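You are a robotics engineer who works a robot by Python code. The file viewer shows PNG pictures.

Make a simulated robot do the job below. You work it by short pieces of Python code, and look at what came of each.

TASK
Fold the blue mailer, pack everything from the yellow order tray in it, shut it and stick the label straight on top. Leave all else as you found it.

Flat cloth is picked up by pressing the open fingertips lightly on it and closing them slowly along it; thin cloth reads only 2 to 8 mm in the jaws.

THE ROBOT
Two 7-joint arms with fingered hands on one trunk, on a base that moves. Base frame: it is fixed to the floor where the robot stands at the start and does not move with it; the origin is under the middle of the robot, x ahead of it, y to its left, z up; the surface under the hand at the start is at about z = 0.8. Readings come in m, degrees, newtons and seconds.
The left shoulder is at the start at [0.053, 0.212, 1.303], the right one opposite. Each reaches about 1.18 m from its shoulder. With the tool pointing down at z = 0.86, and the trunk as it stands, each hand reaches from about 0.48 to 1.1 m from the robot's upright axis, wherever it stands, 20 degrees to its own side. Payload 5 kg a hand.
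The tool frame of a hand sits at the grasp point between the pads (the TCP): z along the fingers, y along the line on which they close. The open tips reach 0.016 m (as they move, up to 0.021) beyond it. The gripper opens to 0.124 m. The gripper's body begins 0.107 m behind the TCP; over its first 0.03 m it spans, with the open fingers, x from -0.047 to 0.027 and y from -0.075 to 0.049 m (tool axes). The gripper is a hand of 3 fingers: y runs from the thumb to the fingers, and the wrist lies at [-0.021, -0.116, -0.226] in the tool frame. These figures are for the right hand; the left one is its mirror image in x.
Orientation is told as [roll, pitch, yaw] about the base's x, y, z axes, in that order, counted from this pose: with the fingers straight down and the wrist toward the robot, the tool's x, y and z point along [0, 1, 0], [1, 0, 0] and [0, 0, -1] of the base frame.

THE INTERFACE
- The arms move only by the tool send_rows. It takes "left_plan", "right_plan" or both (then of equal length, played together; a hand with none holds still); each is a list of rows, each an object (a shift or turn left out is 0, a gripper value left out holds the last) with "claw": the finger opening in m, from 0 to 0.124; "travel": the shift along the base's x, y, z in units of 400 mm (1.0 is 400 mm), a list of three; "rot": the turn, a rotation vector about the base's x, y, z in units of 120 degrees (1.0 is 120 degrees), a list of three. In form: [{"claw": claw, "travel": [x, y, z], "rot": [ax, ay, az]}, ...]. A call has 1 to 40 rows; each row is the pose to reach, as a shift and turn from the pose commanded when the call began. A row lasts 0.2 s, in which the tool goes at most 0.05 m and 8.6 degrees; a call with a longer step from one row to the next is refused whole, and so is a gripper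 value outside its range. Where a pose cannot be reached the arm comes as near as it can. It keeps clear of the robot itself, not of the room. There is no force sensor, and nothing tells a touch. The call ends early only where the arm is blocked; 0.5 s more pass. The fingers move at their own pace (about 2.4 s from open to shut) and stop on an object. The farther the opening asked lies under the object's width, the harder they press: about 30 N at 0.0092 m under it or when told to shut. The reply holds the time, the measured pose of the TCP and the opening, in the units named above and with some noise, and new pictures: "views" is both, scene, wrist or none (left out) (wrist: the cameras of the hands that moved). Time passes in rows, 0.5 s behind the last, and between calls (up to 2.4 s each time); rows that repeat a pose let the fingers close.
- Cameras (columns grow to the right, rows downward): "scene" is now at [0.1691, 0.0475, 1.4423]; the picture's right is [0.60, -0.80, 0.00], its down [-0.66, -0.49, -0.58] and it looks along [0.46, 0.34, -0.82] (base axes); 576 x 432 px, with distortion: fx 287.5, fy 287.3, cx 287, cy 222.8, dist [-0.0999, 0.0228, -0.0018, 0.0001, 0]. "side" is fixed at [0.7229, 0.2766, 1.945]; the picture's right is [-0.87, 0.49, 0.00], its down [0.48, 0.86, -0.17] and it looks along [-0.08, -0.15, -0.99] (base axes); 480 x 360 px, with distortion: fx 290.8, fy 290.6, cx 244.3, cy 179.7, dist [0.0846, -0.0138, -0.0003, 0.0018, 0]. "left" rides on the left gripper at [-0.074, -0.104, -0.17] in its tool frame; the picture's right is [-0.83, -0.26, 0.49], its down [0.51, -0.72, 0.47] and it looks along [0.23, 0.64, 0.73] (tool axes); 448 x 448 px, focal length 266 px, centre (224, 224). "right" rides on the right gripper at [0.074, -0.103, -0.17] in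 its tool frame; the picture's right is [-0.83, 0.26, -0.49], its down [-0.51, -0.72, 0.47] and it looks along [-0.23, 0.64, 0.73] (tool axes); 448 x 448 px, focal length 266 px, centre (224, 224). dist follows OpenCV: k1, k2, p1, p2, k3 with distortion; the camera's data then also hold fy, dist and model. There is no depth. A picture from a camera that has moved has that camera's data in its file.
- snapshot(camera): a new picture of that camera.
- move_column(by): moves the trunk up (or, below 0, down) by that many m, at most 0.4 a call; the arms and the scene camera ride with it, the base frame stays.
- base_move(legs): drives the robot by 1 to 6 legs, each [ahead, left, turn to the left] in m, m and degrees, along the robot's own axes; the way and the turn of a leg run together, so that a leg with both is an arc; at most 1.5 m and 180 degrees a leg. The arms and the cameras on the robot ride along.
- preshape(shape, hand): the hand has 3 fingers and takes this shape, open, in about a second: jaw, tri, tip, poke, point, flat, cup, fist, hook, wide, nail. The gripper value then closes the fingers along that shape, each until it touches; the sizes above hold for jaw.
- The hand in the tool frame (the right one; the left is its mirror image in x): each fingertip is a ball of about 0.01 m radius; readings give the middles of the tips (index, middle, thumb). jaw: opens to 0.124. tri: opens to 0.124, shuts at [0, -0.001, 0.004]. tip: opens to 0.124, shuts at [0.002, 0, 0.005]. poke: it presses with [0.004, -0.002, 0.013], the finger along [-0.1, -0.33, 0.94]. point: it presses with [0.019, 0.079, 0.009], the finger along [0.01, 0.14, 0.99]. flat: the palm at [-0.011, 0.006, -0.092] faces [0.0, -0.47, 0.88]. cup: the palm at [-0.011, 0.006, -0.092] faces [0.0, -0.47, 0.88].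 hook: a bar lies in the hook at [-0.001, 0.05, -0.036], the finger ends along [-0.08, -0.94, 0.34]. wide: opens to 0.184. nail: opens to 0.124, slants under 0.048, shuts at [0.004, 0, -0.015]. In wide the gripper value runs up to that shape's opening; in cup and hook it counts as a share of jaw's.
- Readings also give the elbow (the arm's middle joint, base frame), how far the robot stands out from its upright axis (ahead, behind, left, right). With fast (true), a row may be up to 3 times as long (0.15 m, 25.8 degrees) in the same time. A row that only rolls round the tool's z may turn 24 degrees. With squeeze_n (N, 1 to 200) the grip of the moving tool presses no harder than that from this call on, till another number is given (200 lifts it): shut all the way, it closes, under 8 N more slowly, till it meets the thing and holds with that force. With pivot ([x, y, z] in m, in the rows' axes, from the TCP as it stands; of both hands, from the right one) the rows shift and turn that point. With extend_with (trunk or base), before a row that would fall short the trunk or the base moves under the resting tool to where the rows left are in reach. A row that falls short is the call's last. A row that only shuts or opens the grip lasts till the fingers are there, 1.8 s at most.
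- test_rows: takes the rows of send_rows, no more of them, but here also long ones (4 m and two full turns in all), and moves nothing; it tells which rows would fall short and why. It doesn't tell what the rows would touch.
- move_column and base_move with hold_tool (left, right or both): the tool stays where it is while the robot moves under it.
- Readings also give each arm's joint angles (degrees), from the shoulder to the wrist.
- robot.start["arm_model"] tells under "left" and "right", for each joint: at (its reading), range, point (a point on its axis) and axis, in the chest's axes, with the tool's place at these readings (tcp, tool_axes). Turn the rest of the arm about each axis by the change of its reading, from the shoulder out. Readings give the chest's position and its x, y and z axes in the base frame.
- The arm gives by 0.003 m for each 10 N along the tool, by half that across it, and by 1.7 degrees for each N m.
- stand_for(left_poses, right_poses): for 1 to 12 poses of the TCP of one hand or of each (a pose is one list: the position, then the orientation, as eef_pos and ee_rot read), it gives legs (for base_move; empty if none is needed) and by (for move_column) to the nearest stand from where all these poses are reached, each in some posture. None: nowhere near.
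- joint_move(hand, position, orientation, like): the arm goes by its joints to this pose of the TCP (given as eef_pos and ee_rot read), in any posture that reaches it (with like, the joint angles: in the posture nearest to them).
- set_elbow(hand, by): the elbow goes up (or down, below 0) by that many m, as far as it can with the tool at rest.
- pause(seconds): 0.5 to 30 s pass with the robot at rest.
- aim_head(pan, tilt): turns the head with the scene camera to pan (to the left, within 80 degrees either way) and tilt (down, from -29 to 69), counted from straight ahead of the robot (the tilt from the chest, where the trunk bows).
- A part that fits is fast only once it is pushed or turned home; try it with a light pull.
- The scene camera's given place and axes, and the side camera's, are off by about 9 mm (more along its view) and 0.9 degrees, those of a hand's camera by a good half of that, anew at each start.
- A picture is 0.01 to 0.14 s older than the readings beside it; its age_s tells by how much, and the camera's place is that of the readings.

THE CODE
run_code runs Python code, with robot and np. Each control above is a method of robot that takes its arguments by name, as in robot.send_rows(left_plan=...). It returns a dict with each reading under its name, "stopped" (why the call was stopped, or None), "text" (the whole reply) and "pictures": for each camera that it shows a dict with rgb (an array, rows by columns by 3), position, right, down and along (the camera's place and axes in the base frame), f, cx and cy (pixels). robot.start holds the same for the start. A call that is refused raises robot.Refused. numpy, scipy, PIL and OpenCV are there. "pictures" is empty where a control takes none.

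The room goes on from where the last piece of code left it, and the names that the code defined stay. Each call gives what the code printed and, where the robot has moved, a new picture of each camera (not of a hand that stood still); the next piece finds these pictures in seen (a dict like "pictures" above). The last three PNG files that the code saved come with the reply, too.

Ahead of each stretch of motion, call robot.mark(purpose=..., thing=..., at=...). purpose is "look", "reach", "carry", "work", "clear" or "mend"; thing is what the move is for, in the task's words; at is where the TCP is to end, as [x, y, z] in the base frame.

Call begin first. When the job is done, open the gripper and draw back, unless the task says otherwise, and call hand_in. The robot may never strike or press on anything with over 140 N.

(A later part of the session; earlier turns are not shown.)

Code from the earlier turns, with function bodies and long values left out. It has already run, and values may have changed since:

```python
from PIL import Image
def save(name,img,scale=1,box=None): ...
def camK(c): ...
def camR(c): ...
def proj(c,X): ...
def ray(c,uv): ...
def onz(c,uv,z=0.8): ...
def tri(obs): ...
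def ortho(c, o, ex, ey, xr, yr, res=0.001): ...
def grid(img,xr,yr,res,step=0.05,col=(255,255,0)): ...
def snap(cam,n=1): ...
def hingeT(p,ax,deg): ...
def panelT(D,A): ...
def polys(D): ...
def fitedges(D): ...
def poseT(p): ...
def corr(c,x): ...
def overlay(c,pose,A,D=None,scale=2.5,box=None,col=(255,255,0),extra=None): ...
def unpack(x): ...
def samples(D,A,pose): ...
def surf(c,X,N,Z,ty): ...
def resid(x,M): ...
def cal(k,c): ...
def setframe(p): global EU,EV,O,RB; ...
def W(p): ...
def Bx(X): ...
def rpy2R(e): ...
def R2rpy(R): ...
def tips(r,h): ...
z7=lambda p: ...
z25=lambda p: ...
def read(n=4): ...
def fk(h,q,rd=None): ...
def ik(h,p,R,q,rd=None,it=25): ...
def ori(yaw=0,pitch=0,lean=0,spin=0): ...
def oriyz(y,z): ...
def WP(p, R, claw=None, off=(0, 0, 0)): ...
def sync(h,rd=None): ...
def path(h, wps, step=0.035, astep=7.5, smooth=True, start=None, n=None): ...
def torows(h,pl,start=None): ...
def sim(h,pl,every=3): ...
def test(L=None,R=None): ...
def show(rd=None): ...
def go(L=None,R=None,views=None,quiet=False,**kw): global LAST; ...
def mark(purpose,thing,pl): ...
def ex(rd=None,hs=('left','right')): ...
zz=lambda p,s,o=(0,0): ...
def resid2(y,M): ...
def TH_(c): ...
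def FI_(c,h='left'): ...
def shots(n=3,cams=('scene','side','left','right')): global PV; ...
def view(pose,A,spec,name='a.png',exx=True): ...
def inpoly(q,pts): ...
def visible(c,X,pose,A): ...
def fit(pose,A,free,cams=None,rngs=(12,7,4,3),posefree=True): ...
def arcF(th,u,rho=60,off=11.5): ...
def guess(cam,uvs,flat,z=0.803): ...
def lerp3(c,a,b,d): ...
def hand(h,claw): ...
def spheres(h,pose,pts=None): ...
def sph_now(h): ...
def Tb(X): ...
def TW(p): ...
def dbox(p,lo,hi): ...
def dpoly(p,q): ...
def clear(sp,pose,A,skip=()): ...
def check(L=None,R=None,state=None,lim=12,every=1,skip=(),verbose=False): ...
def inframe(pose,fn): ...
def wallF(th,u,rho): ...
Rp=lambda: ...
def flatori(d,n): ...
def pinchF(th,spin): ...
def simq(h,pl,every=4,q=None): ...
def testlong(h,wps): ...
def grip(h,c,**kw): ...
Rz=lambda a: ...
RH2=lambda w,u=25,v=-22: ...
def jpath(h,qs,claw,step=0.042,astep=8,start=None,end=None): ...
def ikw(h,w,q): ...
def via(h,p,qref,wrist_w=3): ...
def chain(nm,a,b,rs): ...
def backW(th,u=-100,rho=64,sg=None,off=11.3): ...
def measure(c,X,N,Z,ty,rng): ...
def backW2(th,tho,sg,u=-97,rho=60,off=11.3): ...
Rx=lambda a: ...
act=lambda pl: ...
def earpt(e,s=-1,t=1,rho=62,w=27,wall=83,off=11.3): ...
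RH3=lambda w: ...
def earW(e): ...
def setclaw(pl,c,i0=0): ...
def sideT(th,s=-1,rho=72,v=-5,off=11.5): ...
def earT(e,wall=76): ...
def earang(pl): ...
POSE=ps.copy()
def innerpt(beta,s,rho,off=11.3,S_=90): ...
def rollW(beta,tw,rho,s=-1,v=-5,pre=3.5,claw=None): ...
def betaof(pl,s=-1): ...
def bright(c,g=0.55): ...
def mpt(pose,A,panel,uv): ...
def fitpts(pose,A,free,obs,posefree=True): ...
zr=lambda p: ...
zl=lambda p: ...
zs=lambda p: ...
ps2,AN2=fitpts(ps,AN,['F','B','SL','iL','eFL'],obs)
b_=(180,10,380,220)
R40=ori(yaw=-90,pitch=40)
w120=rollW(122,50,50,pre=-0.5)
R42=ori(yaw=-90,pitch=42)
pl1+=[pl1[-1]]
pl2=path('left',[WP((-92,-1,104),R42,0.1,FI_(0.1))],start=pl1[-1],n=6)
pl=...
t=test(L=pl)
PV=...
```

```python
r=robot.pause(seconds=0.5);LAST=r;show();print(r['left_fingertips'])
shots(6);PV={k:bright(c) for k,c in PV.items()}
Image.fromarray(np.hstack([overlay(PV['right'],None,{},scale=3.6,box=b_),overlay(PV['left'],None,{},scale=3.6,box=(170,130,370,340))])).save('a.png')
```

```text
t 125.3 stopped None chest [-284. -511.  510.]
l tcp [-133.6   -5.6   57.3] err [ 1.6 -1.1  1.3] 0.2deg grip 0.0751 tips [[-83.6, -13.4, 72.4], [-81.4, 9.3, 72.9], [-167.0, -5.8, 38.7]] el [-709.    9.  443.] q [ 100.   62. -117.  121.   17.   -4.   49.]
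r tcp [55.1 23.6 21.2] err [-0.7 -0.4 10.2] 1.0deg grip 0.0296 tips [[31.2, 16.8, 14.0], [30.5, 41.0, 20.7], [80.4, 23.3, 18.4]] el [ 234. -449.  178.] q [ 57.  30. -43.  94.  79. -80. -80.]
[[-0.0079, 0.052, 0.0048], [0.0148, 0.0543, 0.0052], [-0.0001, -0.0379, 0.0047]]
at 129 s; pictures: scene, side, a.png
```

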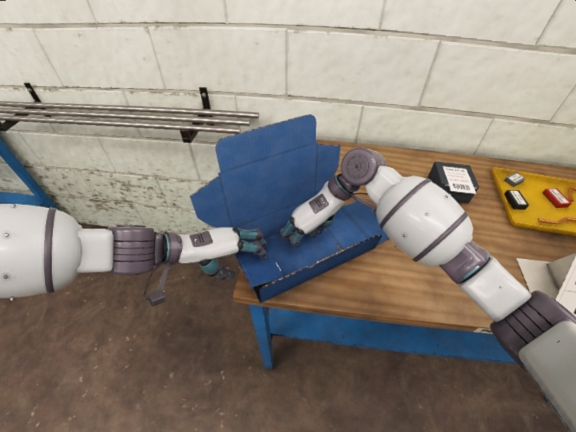

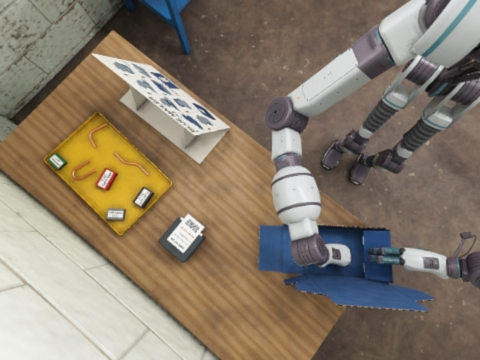

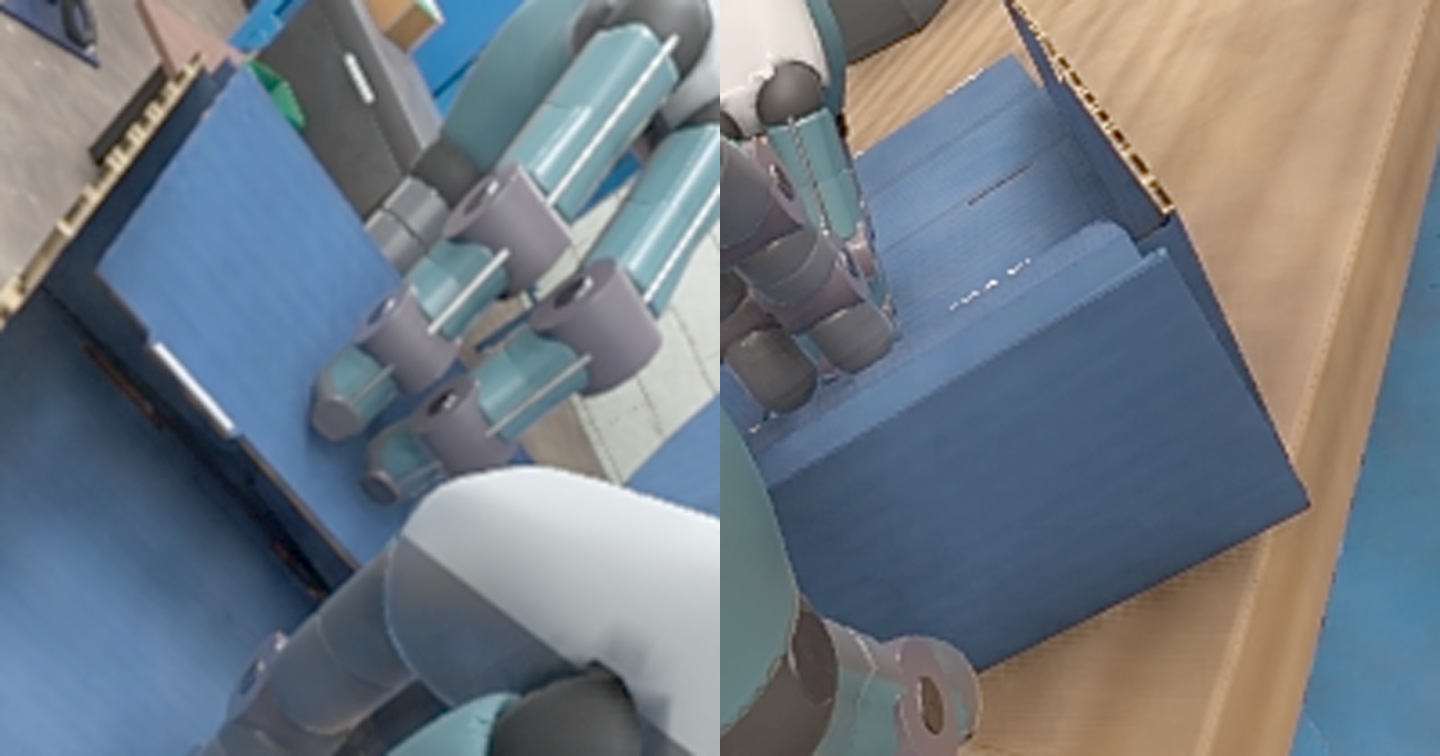

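```python
pl=setclaw(path('left',[WP((-132,-4,52),ori(yaw=-90,pitch=10))],n=4),0.0)
t=test(L=pl)
if 'every row' in t['text']:
    mark('work','left inner wall of the blue mailer',pl)
    r=go(L=pl+[pl[-1]]*3,squeeze_n=25);print(r['left_fingertips'])
    shots(6);PV={k:bright(c) for k,c in PV.items()}
    Image.fromarray(np.hstack([overlay(PV['right'],None,{},scale=3.6,box=b_),overlay(PV['left'],None,{},scale=3.6,box=(170,130,370,340))])).save('a.png')
```

```text
every row is in reach
left fingertips at the last pose, as now bent (base frame): [[0.379, 0.55, 0.857], [0.393, 0.569, 0.857], [0.307, 0.604, 0.842]]
t 132.9 stopped None chest [-284. -511.  509.]
l tcp [-131.8   -4.6   52.7] err [ 0.2 -0.6  0.7] 0.1deg grip 0.0627 tips [[-85.4, -12.7, 55.8], [-83.5, 10.8, 57.7], [-162.2, -4.8, 44.7]] el [-640.   50.  516.] q [ 118.   52. -134.  122.   30.  -12.   49.]
r tcp [55.5 23.6 21.1] err [-0.3 -0.4 10.1] 0.9deg grip 0.0302 tips [[29.5, 16.9, 14.2], [30.9, 41.0, 20.5], [80.8, 23.3, 18.3]] el [ 235. -447.  176.] q [ 58.  30. -43.  94.  79. -81. -80.]
[[-0.0082, 0.0462, 0.005], [0.0153, 0.0484, 0.0035], [-0.0002, -0.0313, 0.0026]]
at 137 s; pictures: scene, left, side, a.png
```

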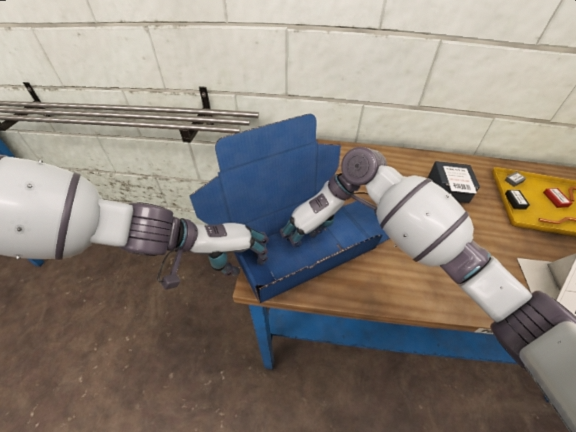

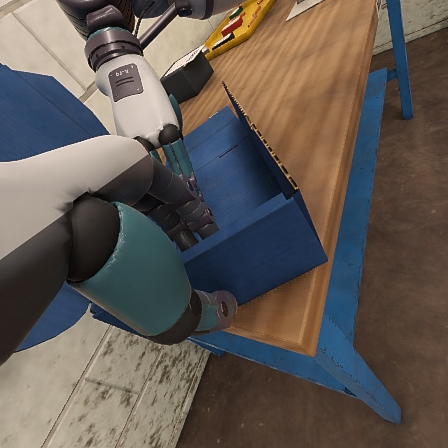

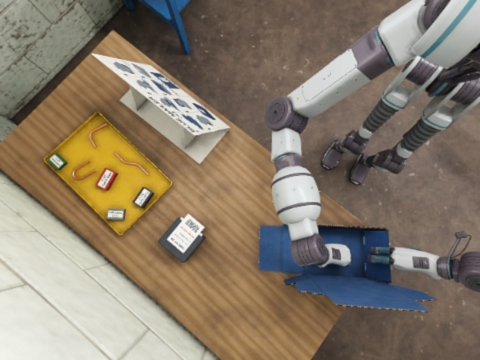

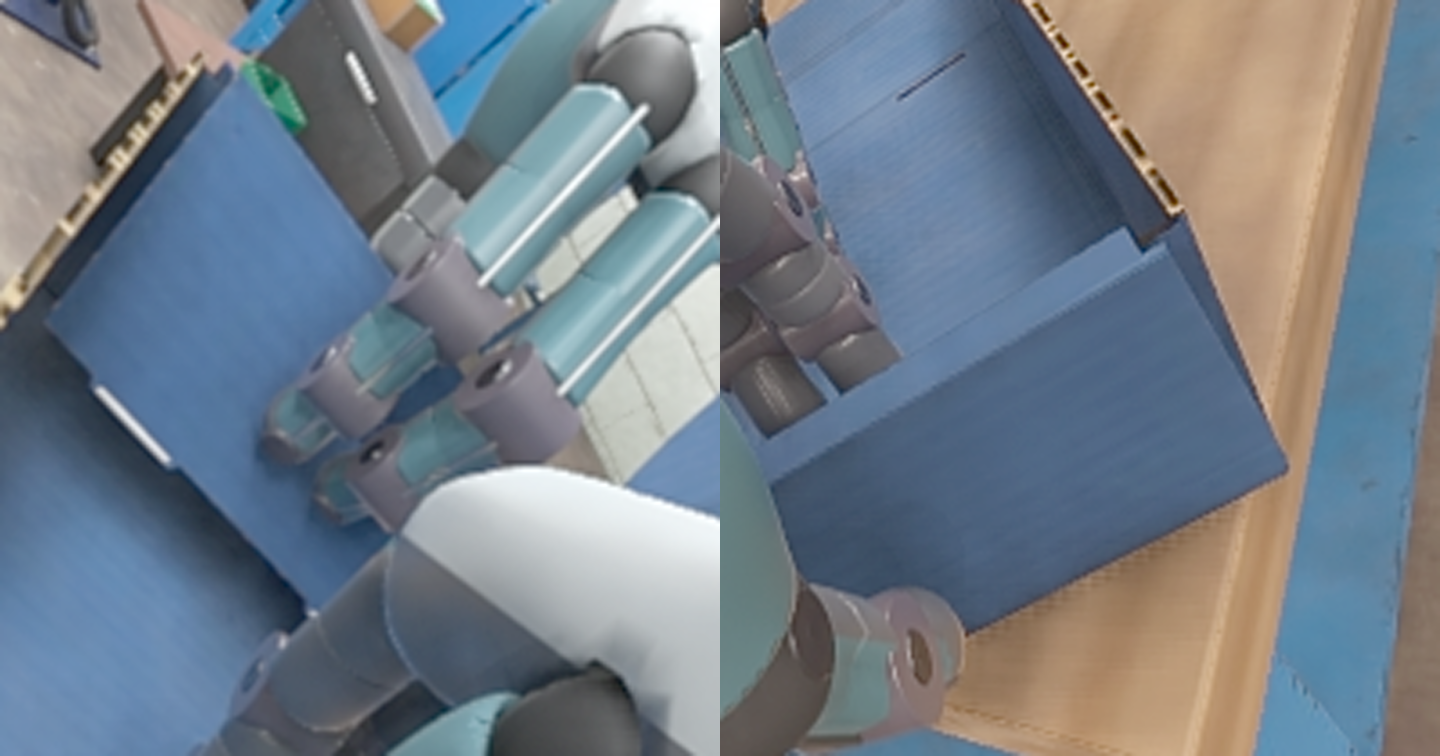

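```python
pl=path('left',[WP((-123,-4,47),ori(yaw=-90,pitch=4))],n=3)
mark('work','left inner wall of the blue mailer',pl)
r=go(L=pl+[pl[-1]]*2,squeeze_n=30);print(r['left_fingertips'])
shots(4);PV={k:bright(c) for k,c in PV.items()}
Image.fromarray(np.hstack([overlay(PV['right'],None,{},scale=3.6,box=b_),overlay(PV['left'],None,{},scale=3.6,box=(170,130,370,340))])).save('a.png')
```

```text
t 138.3 stopped None chest [-284. -511.  509.]
l tcp [-123.1   -4.3   48.3] err [-0.1 -0.3  1.3] 0.4deg grip 0.0426 tips [[-90.0, -12.5, 46.3], [-84.3, 11.1, 47.4], [-144.2, -5.1, 43.4]] el [-591.   66.  546.] q [ 123.   46. -139.  121.   35.  -15.   50.]
r tcp [55.1 23.7 21.1] err [-0.7 -0.3 10.1] 0.9deg grip 0.0304 tips [[29.1, 17.0, 14.2], [30.5, 41.0, 20.5], [80.4, 23.4, 18.3]] el [ 236. -446.  175.] q [ 58.  30. -43.  94.  79. -81. -80.]
[[-0.0084, 0.0329, 0.0044], [0.0152, 0.0387, 0.0038], [-0.0007, -0.0214, 0.0033]]
at 139 s; pictures: scene, left, side, a.png
```

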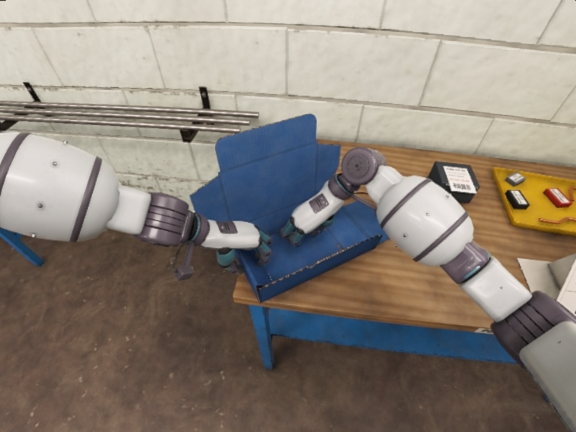

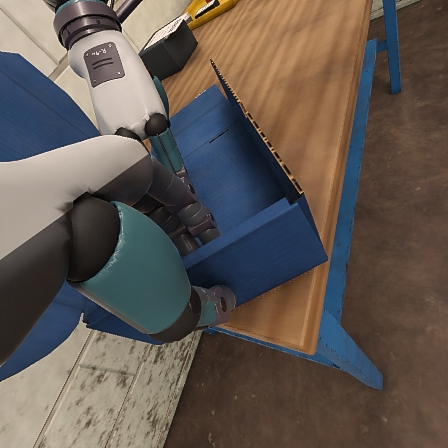

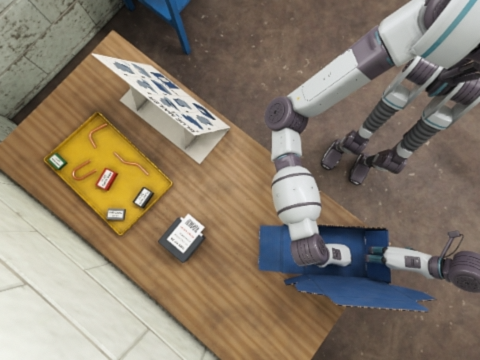

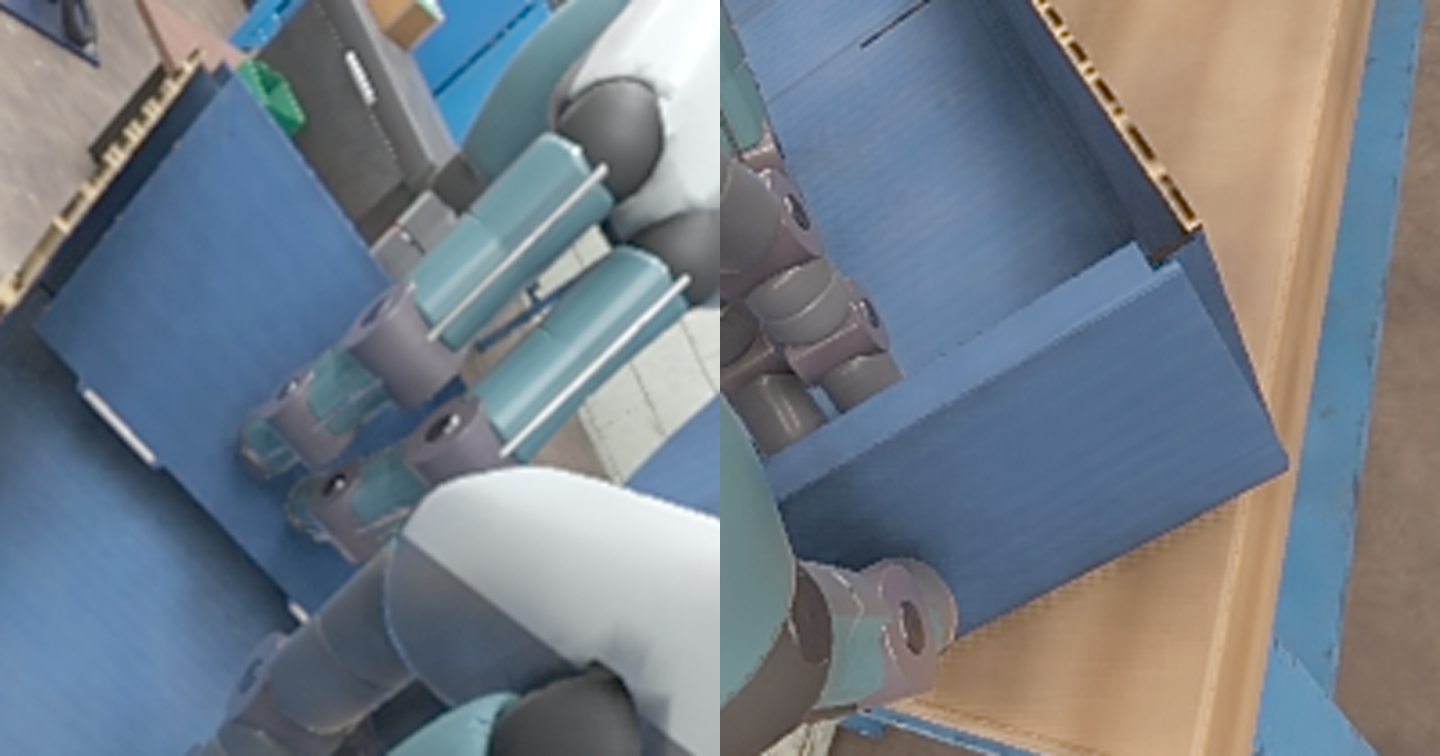

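```python
pl=path('left',[WP((-128,-4,39),ori(yaw=-90,pitch=0))],n=4)
mark('work','left inner wall of the blue mailer',pl)
r=go(L=pl+[pl[-1]]*4,squeeze_n=200);print(r['left_fingertips'])
shots(2);PV={k:bright(c) for k,c in PV.items()}
Image.fromarray(np.hstack([overlay(PV['right'],None,{},scale=3.6,box=b_),overlay(PV['left'],None,{},scale=3.6,box=(170,130,370,340))])).save('a.png')
```

```text
t 140.7 stopped None chest [-286. -512.  511.]
l tcp [-130.1   -4.    40.8] err [-2.1 -0.   1.8] 0.2deg grip 0.023 tips [[-109.7, -11.5, 37.4], [-108.1, 11.1, 38.4], [-138.9, -4.8, 39.8]] el [-570.   65.  561.] q [ 124.   43. -141.  120.   41.  -15.   46.]
r tcp [54.2 23.5 21.1] err [-1.6 -0.5 10.1] 0.7deg grip 0.0303 tips [[29.2, 17.5, 13.8], [29.6, 40.9, 20.5], [79.5, 23.1, 18.4]] el [ 232. -446.  177.] q [ 57.  30. -43.  93.  79. -80. -80.]
[[-0.0075, 0.0204, 0.0034], [0.0151, 0.0221, 0.0024], [-0.0007, -0.0088, 0.001]]
at 141 s; pictures: scene, left, side, a.png
```

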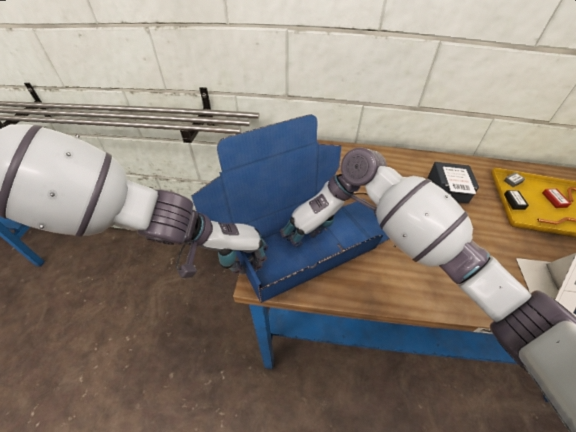

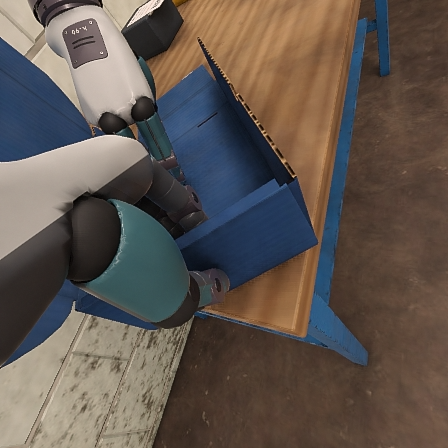

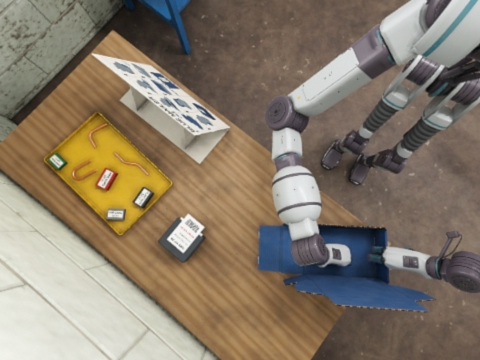

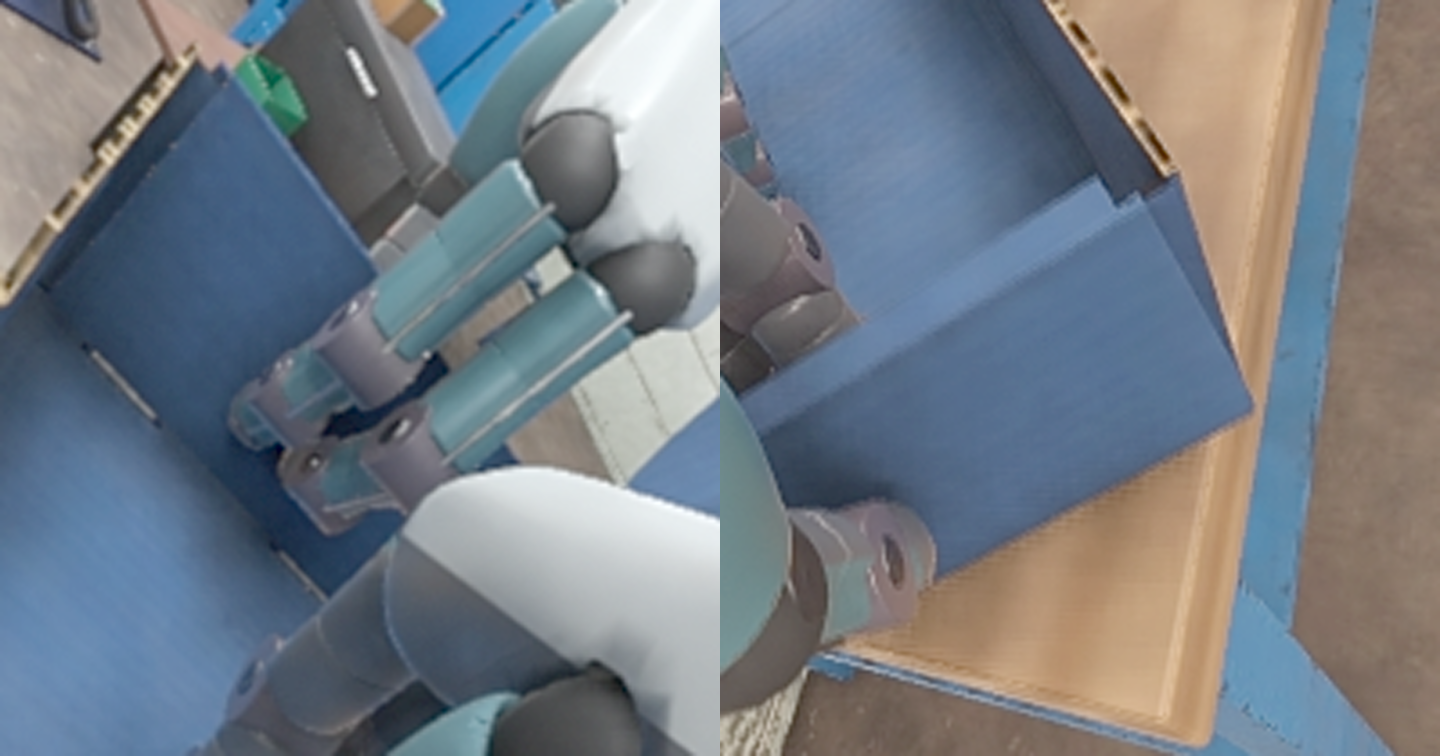

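```python
im0=overlay(PV['right'],None,{},scale=7,box=(190,85,290,195))
pl=path('left',[WP((-135,-4,39),ori(yaw=-90,pitch=0)),WP((-135,-4,34),ori(yaw=-90,pitch=0))],n=4)
mark('work','left inner wall of the blue mailer',pl)
r=go(L=pl);print(r['left_fingertips'],r['text'][-300:])
shots(4);PV={k:bright(c) for k,c in PV.items()}
Image.fromarray(np.hstack([im0,overlay(PV['right'],None,{},scale=7,box=(190,85,290,195))])).save('a.png')
view(None,{},[('right',3.6,b_),('left',3.6,(170,130,370,340))],'b.png',False)
```

```text
t 142.7 stopped None chest [-285. -512.  509.]
l tcp [-134.8   -4.5   40.1] err [ 0.2 -0.5  6.1] 0.7deg grip 0.0169 tips [[-115.6, -11.8, 36.9], [-115.0, 10.4, 38.0], [-139.2, -5.8, 40.3]] el [-592.   63.  545.] q [ 122.   46. -138.  120.   46.  -17.   38.]
r tcp [55.9 23.2 21.1] err [ 0.1 -0.9 10.1] 0.7deg grip 0.0302 tips [[31.8, 17.2, 13.7], [31.4, 40.6, 20.4], [81.2, 22.8, 18.4]] el [ 235. -448.  179.] q [ 58.  30. -43.  94.  79. -80. -80.]
[[-0.0073, 0.0192, 0.0034], [0.0149, 0.0198, 0.0023], [-0.0013, -0.0044, -0.0003]] 0, -150.0]
trunk travel left (down, up): [-0.491, 0.072]
robot x, y, heading: [-0.086, 0.2146, 31.1]
stands out: [0.743, 0.26, 0.632, 0.529]
chest position: [-0.0579, 0.2325, 1.3095]
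chest axes: [[0.802, 0.4806, -0.3546], [-0.514, 0.8578, 0.0001], [0.3042, 0.1822, 0.935]]
head pan, tilt: [0.0, 50.1]
at 143 s; pictures: scene, left, side, a.png, b.png
```

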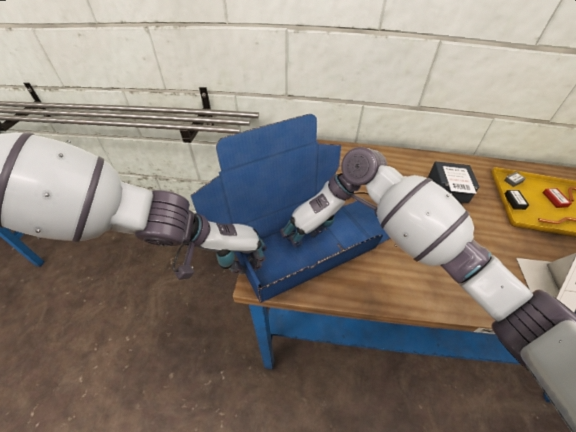

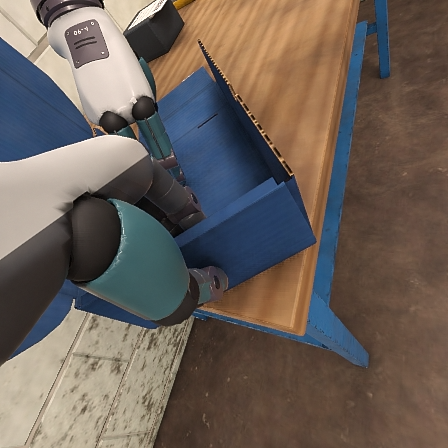

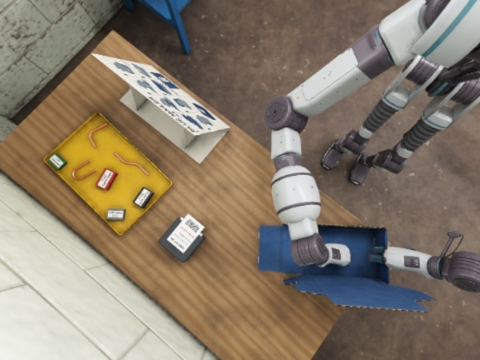

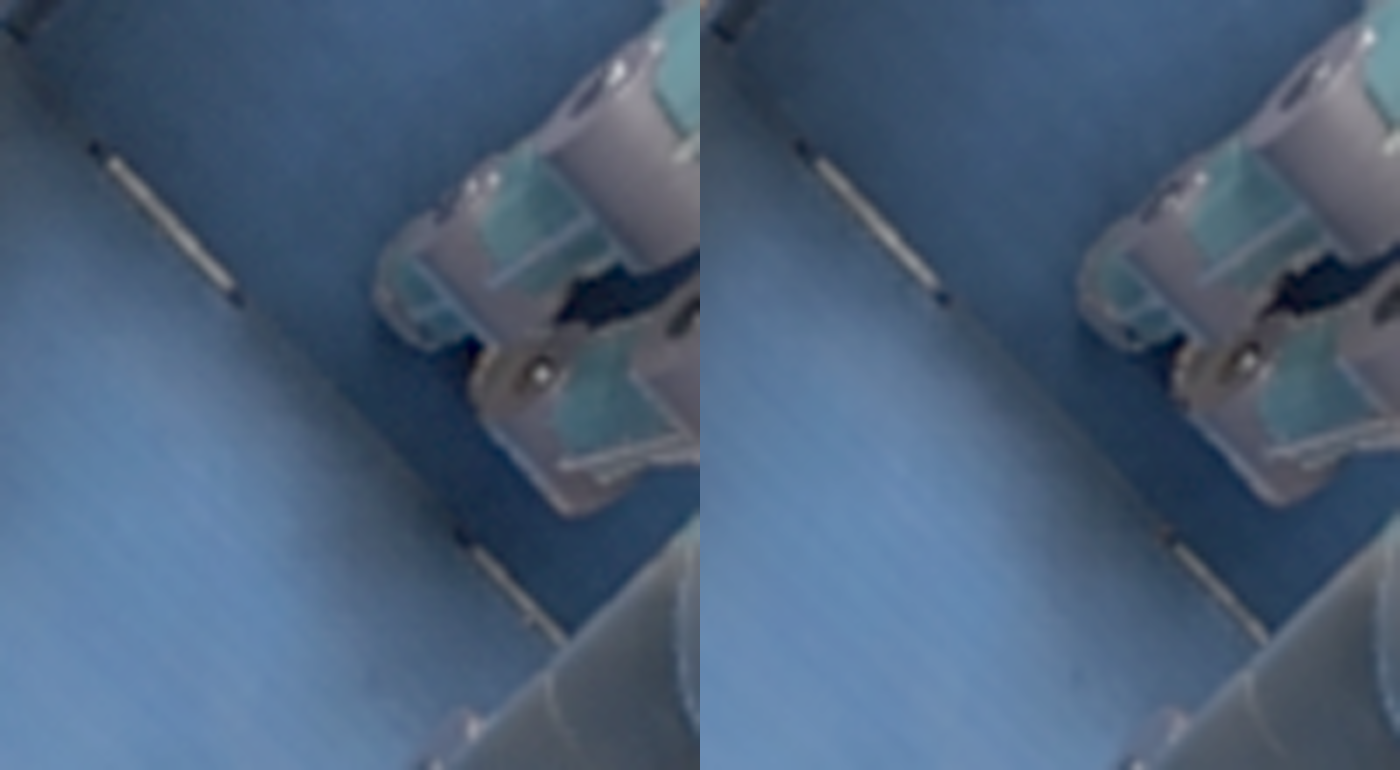

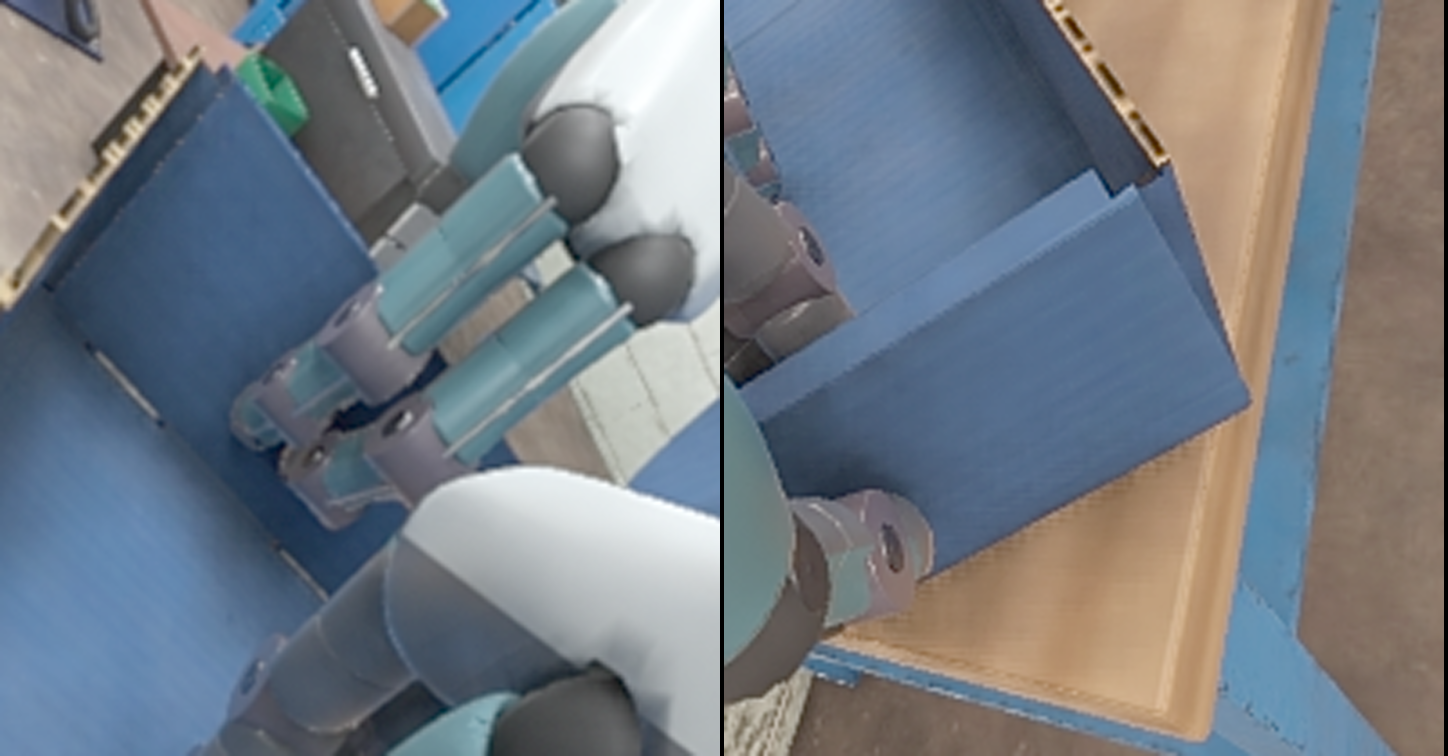

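```python
import inspect
np.set_printoptions(precision=3,suppress=True)
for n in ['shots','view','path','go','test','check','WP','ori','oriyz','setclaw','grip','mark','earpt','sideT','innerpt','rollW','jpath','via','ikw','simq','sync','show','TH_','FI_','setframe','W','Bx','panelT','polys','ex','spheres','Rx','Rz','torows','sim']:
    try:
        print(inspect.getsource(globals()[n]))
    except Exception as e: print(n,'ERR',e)
print(POSE,AN2)
```

```text
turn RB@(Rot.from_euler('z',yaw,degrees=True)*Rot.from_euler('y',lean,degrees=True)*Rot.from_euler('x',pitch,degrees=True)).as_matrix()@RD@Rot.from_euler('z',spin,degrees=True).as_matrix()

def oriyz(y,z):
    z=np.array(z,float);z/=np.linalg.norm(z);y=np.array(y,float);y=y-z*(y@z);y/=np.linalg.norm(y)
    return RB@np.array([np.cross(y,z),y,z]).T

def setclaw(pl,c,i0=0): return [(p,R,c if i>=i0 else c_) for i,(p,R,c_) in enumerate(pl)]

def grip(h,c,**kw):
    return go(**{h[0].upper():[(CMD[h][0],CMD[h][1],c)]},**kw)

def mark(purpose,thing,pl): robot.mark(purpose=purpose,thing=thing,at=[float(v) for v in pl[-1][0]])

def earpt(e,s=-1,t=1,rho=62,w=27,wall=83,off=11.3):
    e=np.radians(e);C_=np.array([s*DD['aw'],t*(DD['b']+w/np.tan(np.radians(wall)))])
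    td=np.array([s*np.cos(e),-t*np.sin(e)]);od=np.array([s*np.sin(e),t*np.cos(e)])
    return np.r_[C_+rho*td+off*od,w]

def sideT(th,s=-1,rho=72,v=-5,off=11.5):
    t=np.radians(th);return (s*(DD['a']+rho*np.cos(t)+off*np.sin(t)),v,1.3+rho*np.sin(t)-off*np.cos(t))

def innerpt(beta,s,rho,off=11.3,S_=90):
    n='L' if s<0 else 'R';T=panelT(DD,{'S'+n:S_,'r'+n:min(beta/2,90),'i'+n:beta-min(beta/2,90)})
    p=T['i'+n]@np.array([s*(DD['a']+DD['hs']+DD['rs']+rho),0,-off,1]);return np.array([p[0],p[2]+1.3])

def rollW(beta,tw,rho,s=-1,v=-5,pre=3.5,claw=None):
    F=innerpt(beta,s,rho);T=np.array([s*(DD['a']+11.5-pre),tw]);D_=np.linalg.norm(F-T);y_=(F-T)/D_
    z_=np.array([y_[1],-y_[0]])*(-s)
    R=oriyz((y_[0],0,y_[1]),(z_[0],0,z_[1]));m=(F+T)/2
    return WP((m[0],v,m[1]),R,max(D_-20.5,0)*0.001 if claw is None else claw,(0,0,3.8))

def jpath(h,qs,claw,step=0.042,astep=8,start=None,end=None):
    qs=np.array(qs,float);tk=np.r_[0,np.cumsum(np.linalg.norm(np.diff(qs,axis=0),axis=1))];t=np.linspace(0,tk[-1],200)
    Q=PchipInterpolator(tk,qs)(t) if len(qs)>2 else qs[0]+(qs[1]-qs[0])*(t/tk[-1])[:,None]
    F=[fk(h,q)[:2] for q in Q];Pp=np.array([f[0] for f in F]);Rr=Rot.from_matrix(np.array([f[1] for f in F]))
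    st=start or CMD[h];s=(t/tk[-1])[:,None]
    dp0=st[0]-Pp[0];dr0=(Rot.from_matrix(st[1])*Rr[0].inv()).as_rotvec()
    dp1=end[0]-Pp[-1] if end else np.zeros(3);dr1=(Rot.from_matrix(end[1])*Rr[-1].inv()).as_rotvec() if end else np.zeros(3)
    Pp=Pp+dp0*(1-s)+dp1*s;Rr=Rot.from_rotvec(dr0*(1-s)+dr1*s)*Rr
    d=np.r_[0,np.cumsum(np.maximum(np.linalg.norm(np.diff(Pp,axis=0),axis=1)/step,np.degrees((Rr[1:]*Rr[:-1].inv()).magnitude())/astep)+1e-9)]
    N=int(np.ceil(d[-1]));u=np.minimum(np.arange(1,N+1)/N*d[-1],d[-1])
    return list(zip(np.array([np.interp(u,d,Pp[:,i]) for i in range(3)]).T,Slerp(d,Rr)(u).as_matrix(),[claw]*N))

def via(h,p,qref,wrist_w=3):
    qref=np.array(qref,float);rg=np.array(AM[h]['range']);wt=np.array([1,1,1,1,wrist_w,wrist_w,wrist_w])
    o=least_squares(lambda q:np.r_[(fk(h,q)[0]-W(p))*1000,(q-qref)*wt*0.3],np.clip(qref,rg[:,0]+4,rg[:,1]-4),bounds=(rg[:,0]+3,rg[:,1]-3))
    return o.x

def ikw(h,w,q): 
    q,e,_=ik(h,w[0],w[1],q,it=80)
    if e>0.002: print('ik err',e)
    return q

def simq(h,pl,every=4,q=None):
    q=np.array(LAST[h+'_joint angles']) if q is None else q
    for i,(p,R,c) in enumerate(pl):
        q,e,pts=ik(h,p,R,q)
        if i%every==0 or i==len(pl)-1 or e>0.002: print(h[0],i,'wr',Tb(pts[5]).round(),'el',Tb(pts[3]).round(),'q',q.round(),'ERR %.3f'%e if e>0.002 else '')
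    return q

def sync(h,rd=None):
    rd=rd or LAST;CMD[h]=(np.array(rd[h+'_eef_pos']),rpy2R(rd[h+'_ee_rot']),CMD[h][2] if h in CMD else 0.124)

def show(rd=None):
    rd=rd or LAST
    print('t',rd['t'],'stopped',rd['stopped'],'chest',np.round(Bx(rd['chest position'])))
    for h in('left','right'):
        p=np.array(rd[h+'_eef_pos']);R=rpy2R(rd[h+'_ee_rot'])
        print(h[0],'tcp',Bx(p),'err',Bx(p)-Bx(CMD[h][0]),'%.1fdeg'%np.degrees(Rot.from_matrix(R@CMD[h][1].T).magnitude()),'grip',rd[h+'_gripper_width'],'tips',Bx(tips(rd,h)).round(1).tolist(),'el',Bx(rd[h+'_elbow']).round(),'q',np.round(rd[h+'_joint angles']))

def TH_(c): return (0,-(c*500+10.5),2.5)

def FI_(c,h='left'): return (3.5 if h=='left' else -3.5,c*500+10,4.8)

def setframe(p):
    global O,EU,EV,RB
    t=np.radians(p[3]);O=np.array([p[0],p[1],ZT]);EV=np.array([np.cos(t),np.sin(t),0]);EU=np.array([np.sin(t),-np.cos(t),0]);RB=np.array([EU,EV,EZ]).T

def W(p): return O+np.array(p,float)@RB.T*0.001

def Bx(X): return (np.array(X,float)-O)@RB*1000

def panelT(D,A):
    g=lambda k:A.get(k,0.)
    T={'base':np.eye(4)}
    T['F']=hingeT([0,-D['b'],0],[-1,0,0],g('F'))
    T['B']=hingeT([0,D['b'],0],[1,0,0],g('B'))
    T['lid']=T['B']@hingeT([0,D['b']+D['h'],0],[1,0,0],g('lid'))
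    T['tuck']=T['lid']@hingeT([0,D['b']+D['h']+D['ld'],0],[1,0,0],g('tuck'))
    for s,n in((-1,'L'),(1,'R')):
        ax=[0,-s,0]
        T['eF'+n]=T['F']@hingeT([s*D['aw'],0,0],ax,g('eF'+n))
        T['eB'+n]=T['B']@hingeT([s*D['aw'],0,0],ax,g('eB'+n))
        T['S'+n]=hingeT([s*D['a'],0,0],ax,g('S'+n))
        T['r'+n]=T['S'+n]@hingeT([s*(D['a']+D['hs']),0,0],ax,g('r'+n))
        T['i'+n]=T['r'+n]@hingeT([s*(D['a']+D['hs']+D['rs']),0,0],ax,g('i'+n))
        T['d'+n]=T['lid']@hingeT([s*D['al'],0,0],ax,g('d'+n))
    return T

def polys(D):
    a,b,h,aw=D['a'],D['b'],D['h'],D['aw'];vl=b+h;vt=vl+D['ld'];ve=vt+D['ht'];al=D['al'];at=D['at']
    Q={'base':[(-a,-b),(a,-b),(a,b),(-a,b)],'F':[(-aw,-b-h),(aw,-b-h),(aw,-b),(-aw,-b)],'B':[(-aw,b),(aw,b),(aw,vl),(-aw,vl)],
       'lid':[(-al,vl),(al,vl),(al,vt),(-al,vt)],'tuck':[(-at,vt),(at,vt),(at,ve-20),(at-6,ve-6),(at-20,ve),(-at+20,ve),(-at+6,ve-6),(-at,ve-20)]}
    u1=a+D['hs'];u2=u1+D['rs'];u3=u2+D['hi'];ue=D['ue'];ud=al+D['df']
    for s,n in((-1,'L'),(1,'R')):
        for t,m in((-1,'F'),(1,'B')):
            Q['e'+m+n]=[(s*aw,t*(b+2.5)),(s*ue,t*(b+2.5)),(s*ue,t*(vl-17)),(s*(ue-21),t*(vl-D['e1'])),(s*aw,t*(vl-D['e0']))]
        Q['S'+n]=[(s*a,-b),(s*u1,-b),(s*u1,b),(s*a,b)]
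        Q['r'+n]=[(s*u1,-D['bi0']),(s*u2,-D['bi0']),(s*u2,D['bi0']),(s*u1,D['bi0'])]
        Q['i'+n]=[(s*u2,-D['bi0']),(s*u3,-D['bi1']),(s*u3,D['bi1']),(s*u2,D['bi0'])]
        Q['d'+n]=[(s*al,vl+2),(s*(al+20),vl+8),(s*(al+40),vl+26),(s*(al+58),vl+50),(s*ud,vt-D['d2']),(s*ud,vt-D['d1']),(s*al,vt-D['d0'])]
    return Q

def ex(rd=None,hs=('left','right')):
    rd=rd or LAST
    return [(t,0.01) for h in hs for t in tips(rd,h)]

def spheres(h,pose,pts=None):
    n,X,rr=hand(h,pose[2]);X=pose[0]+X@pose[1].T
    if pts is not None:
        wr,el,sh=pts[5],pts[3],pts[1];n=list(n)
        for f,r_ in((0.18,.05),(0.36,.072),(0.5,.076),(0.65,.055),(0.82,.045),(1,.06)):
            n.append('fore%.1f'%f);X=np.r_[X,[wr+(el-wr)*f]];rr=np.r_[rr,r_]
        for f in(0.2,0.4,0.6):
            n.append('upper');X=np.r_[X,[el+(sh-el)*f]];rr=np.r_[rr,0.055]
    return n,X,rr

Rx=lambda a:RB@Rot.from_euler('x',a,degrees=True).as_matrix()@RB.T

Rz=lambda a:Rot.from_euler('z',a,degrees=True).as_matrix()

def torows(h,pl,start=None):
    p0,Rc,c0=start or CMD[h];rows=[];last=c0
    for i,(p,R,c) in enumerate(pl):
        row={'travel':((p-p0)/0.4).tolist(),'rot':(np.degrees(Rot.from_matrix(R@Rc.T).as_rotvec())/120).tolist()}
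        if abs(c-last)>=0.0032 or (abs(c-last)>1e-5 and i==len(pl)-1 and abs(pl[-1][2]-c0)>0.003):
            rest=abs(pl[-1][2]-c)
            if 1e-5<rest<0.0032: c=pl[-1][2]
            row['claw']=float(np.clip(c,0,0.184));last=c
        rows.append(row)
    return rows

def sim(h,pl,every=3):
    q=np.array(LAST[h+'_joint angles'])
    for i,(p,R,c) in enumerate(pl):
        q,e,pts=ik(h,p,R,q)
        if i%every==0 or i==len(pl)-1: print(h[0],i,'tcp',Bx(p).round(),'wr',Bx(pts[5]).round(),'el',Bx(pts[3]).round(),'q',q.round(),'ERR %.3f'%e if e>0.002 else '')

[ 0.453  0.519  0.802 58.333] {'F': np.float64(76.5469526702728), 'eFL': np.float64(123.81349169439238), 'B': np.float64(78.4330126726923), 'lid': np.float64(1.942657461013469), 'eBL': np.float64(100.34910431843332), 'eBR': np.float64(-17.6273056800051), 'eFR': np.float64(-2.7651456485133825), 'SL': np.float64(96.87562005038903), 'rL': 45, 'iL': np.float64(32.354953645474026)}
at 143 s; pictures: none, as the robot has not moved
```

```python
shots(3)
from PIL import Image
for k in ['scene','side']:
    im=PV[k]['rgb']
    Image.fromarray(np.clip(im,0,255).astype(np.uint8)).resize((im.shape[1]*2,im.shape[0]*2),Image.BICUBIC).save(k+'.png')
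im=np.hstack([PV['left']['rgb'],PV['right']['rgb']])
Image.fromarray(np.clip(im,0,255).astype(np.uint8)).resize((int(im.shape[1]*1.5),int(im.shape[0]*1.5)),Image.BICUBIC).save('hands.png')
```

```text
at 143 s; pictures: scene.png, side.png, hands.png
```

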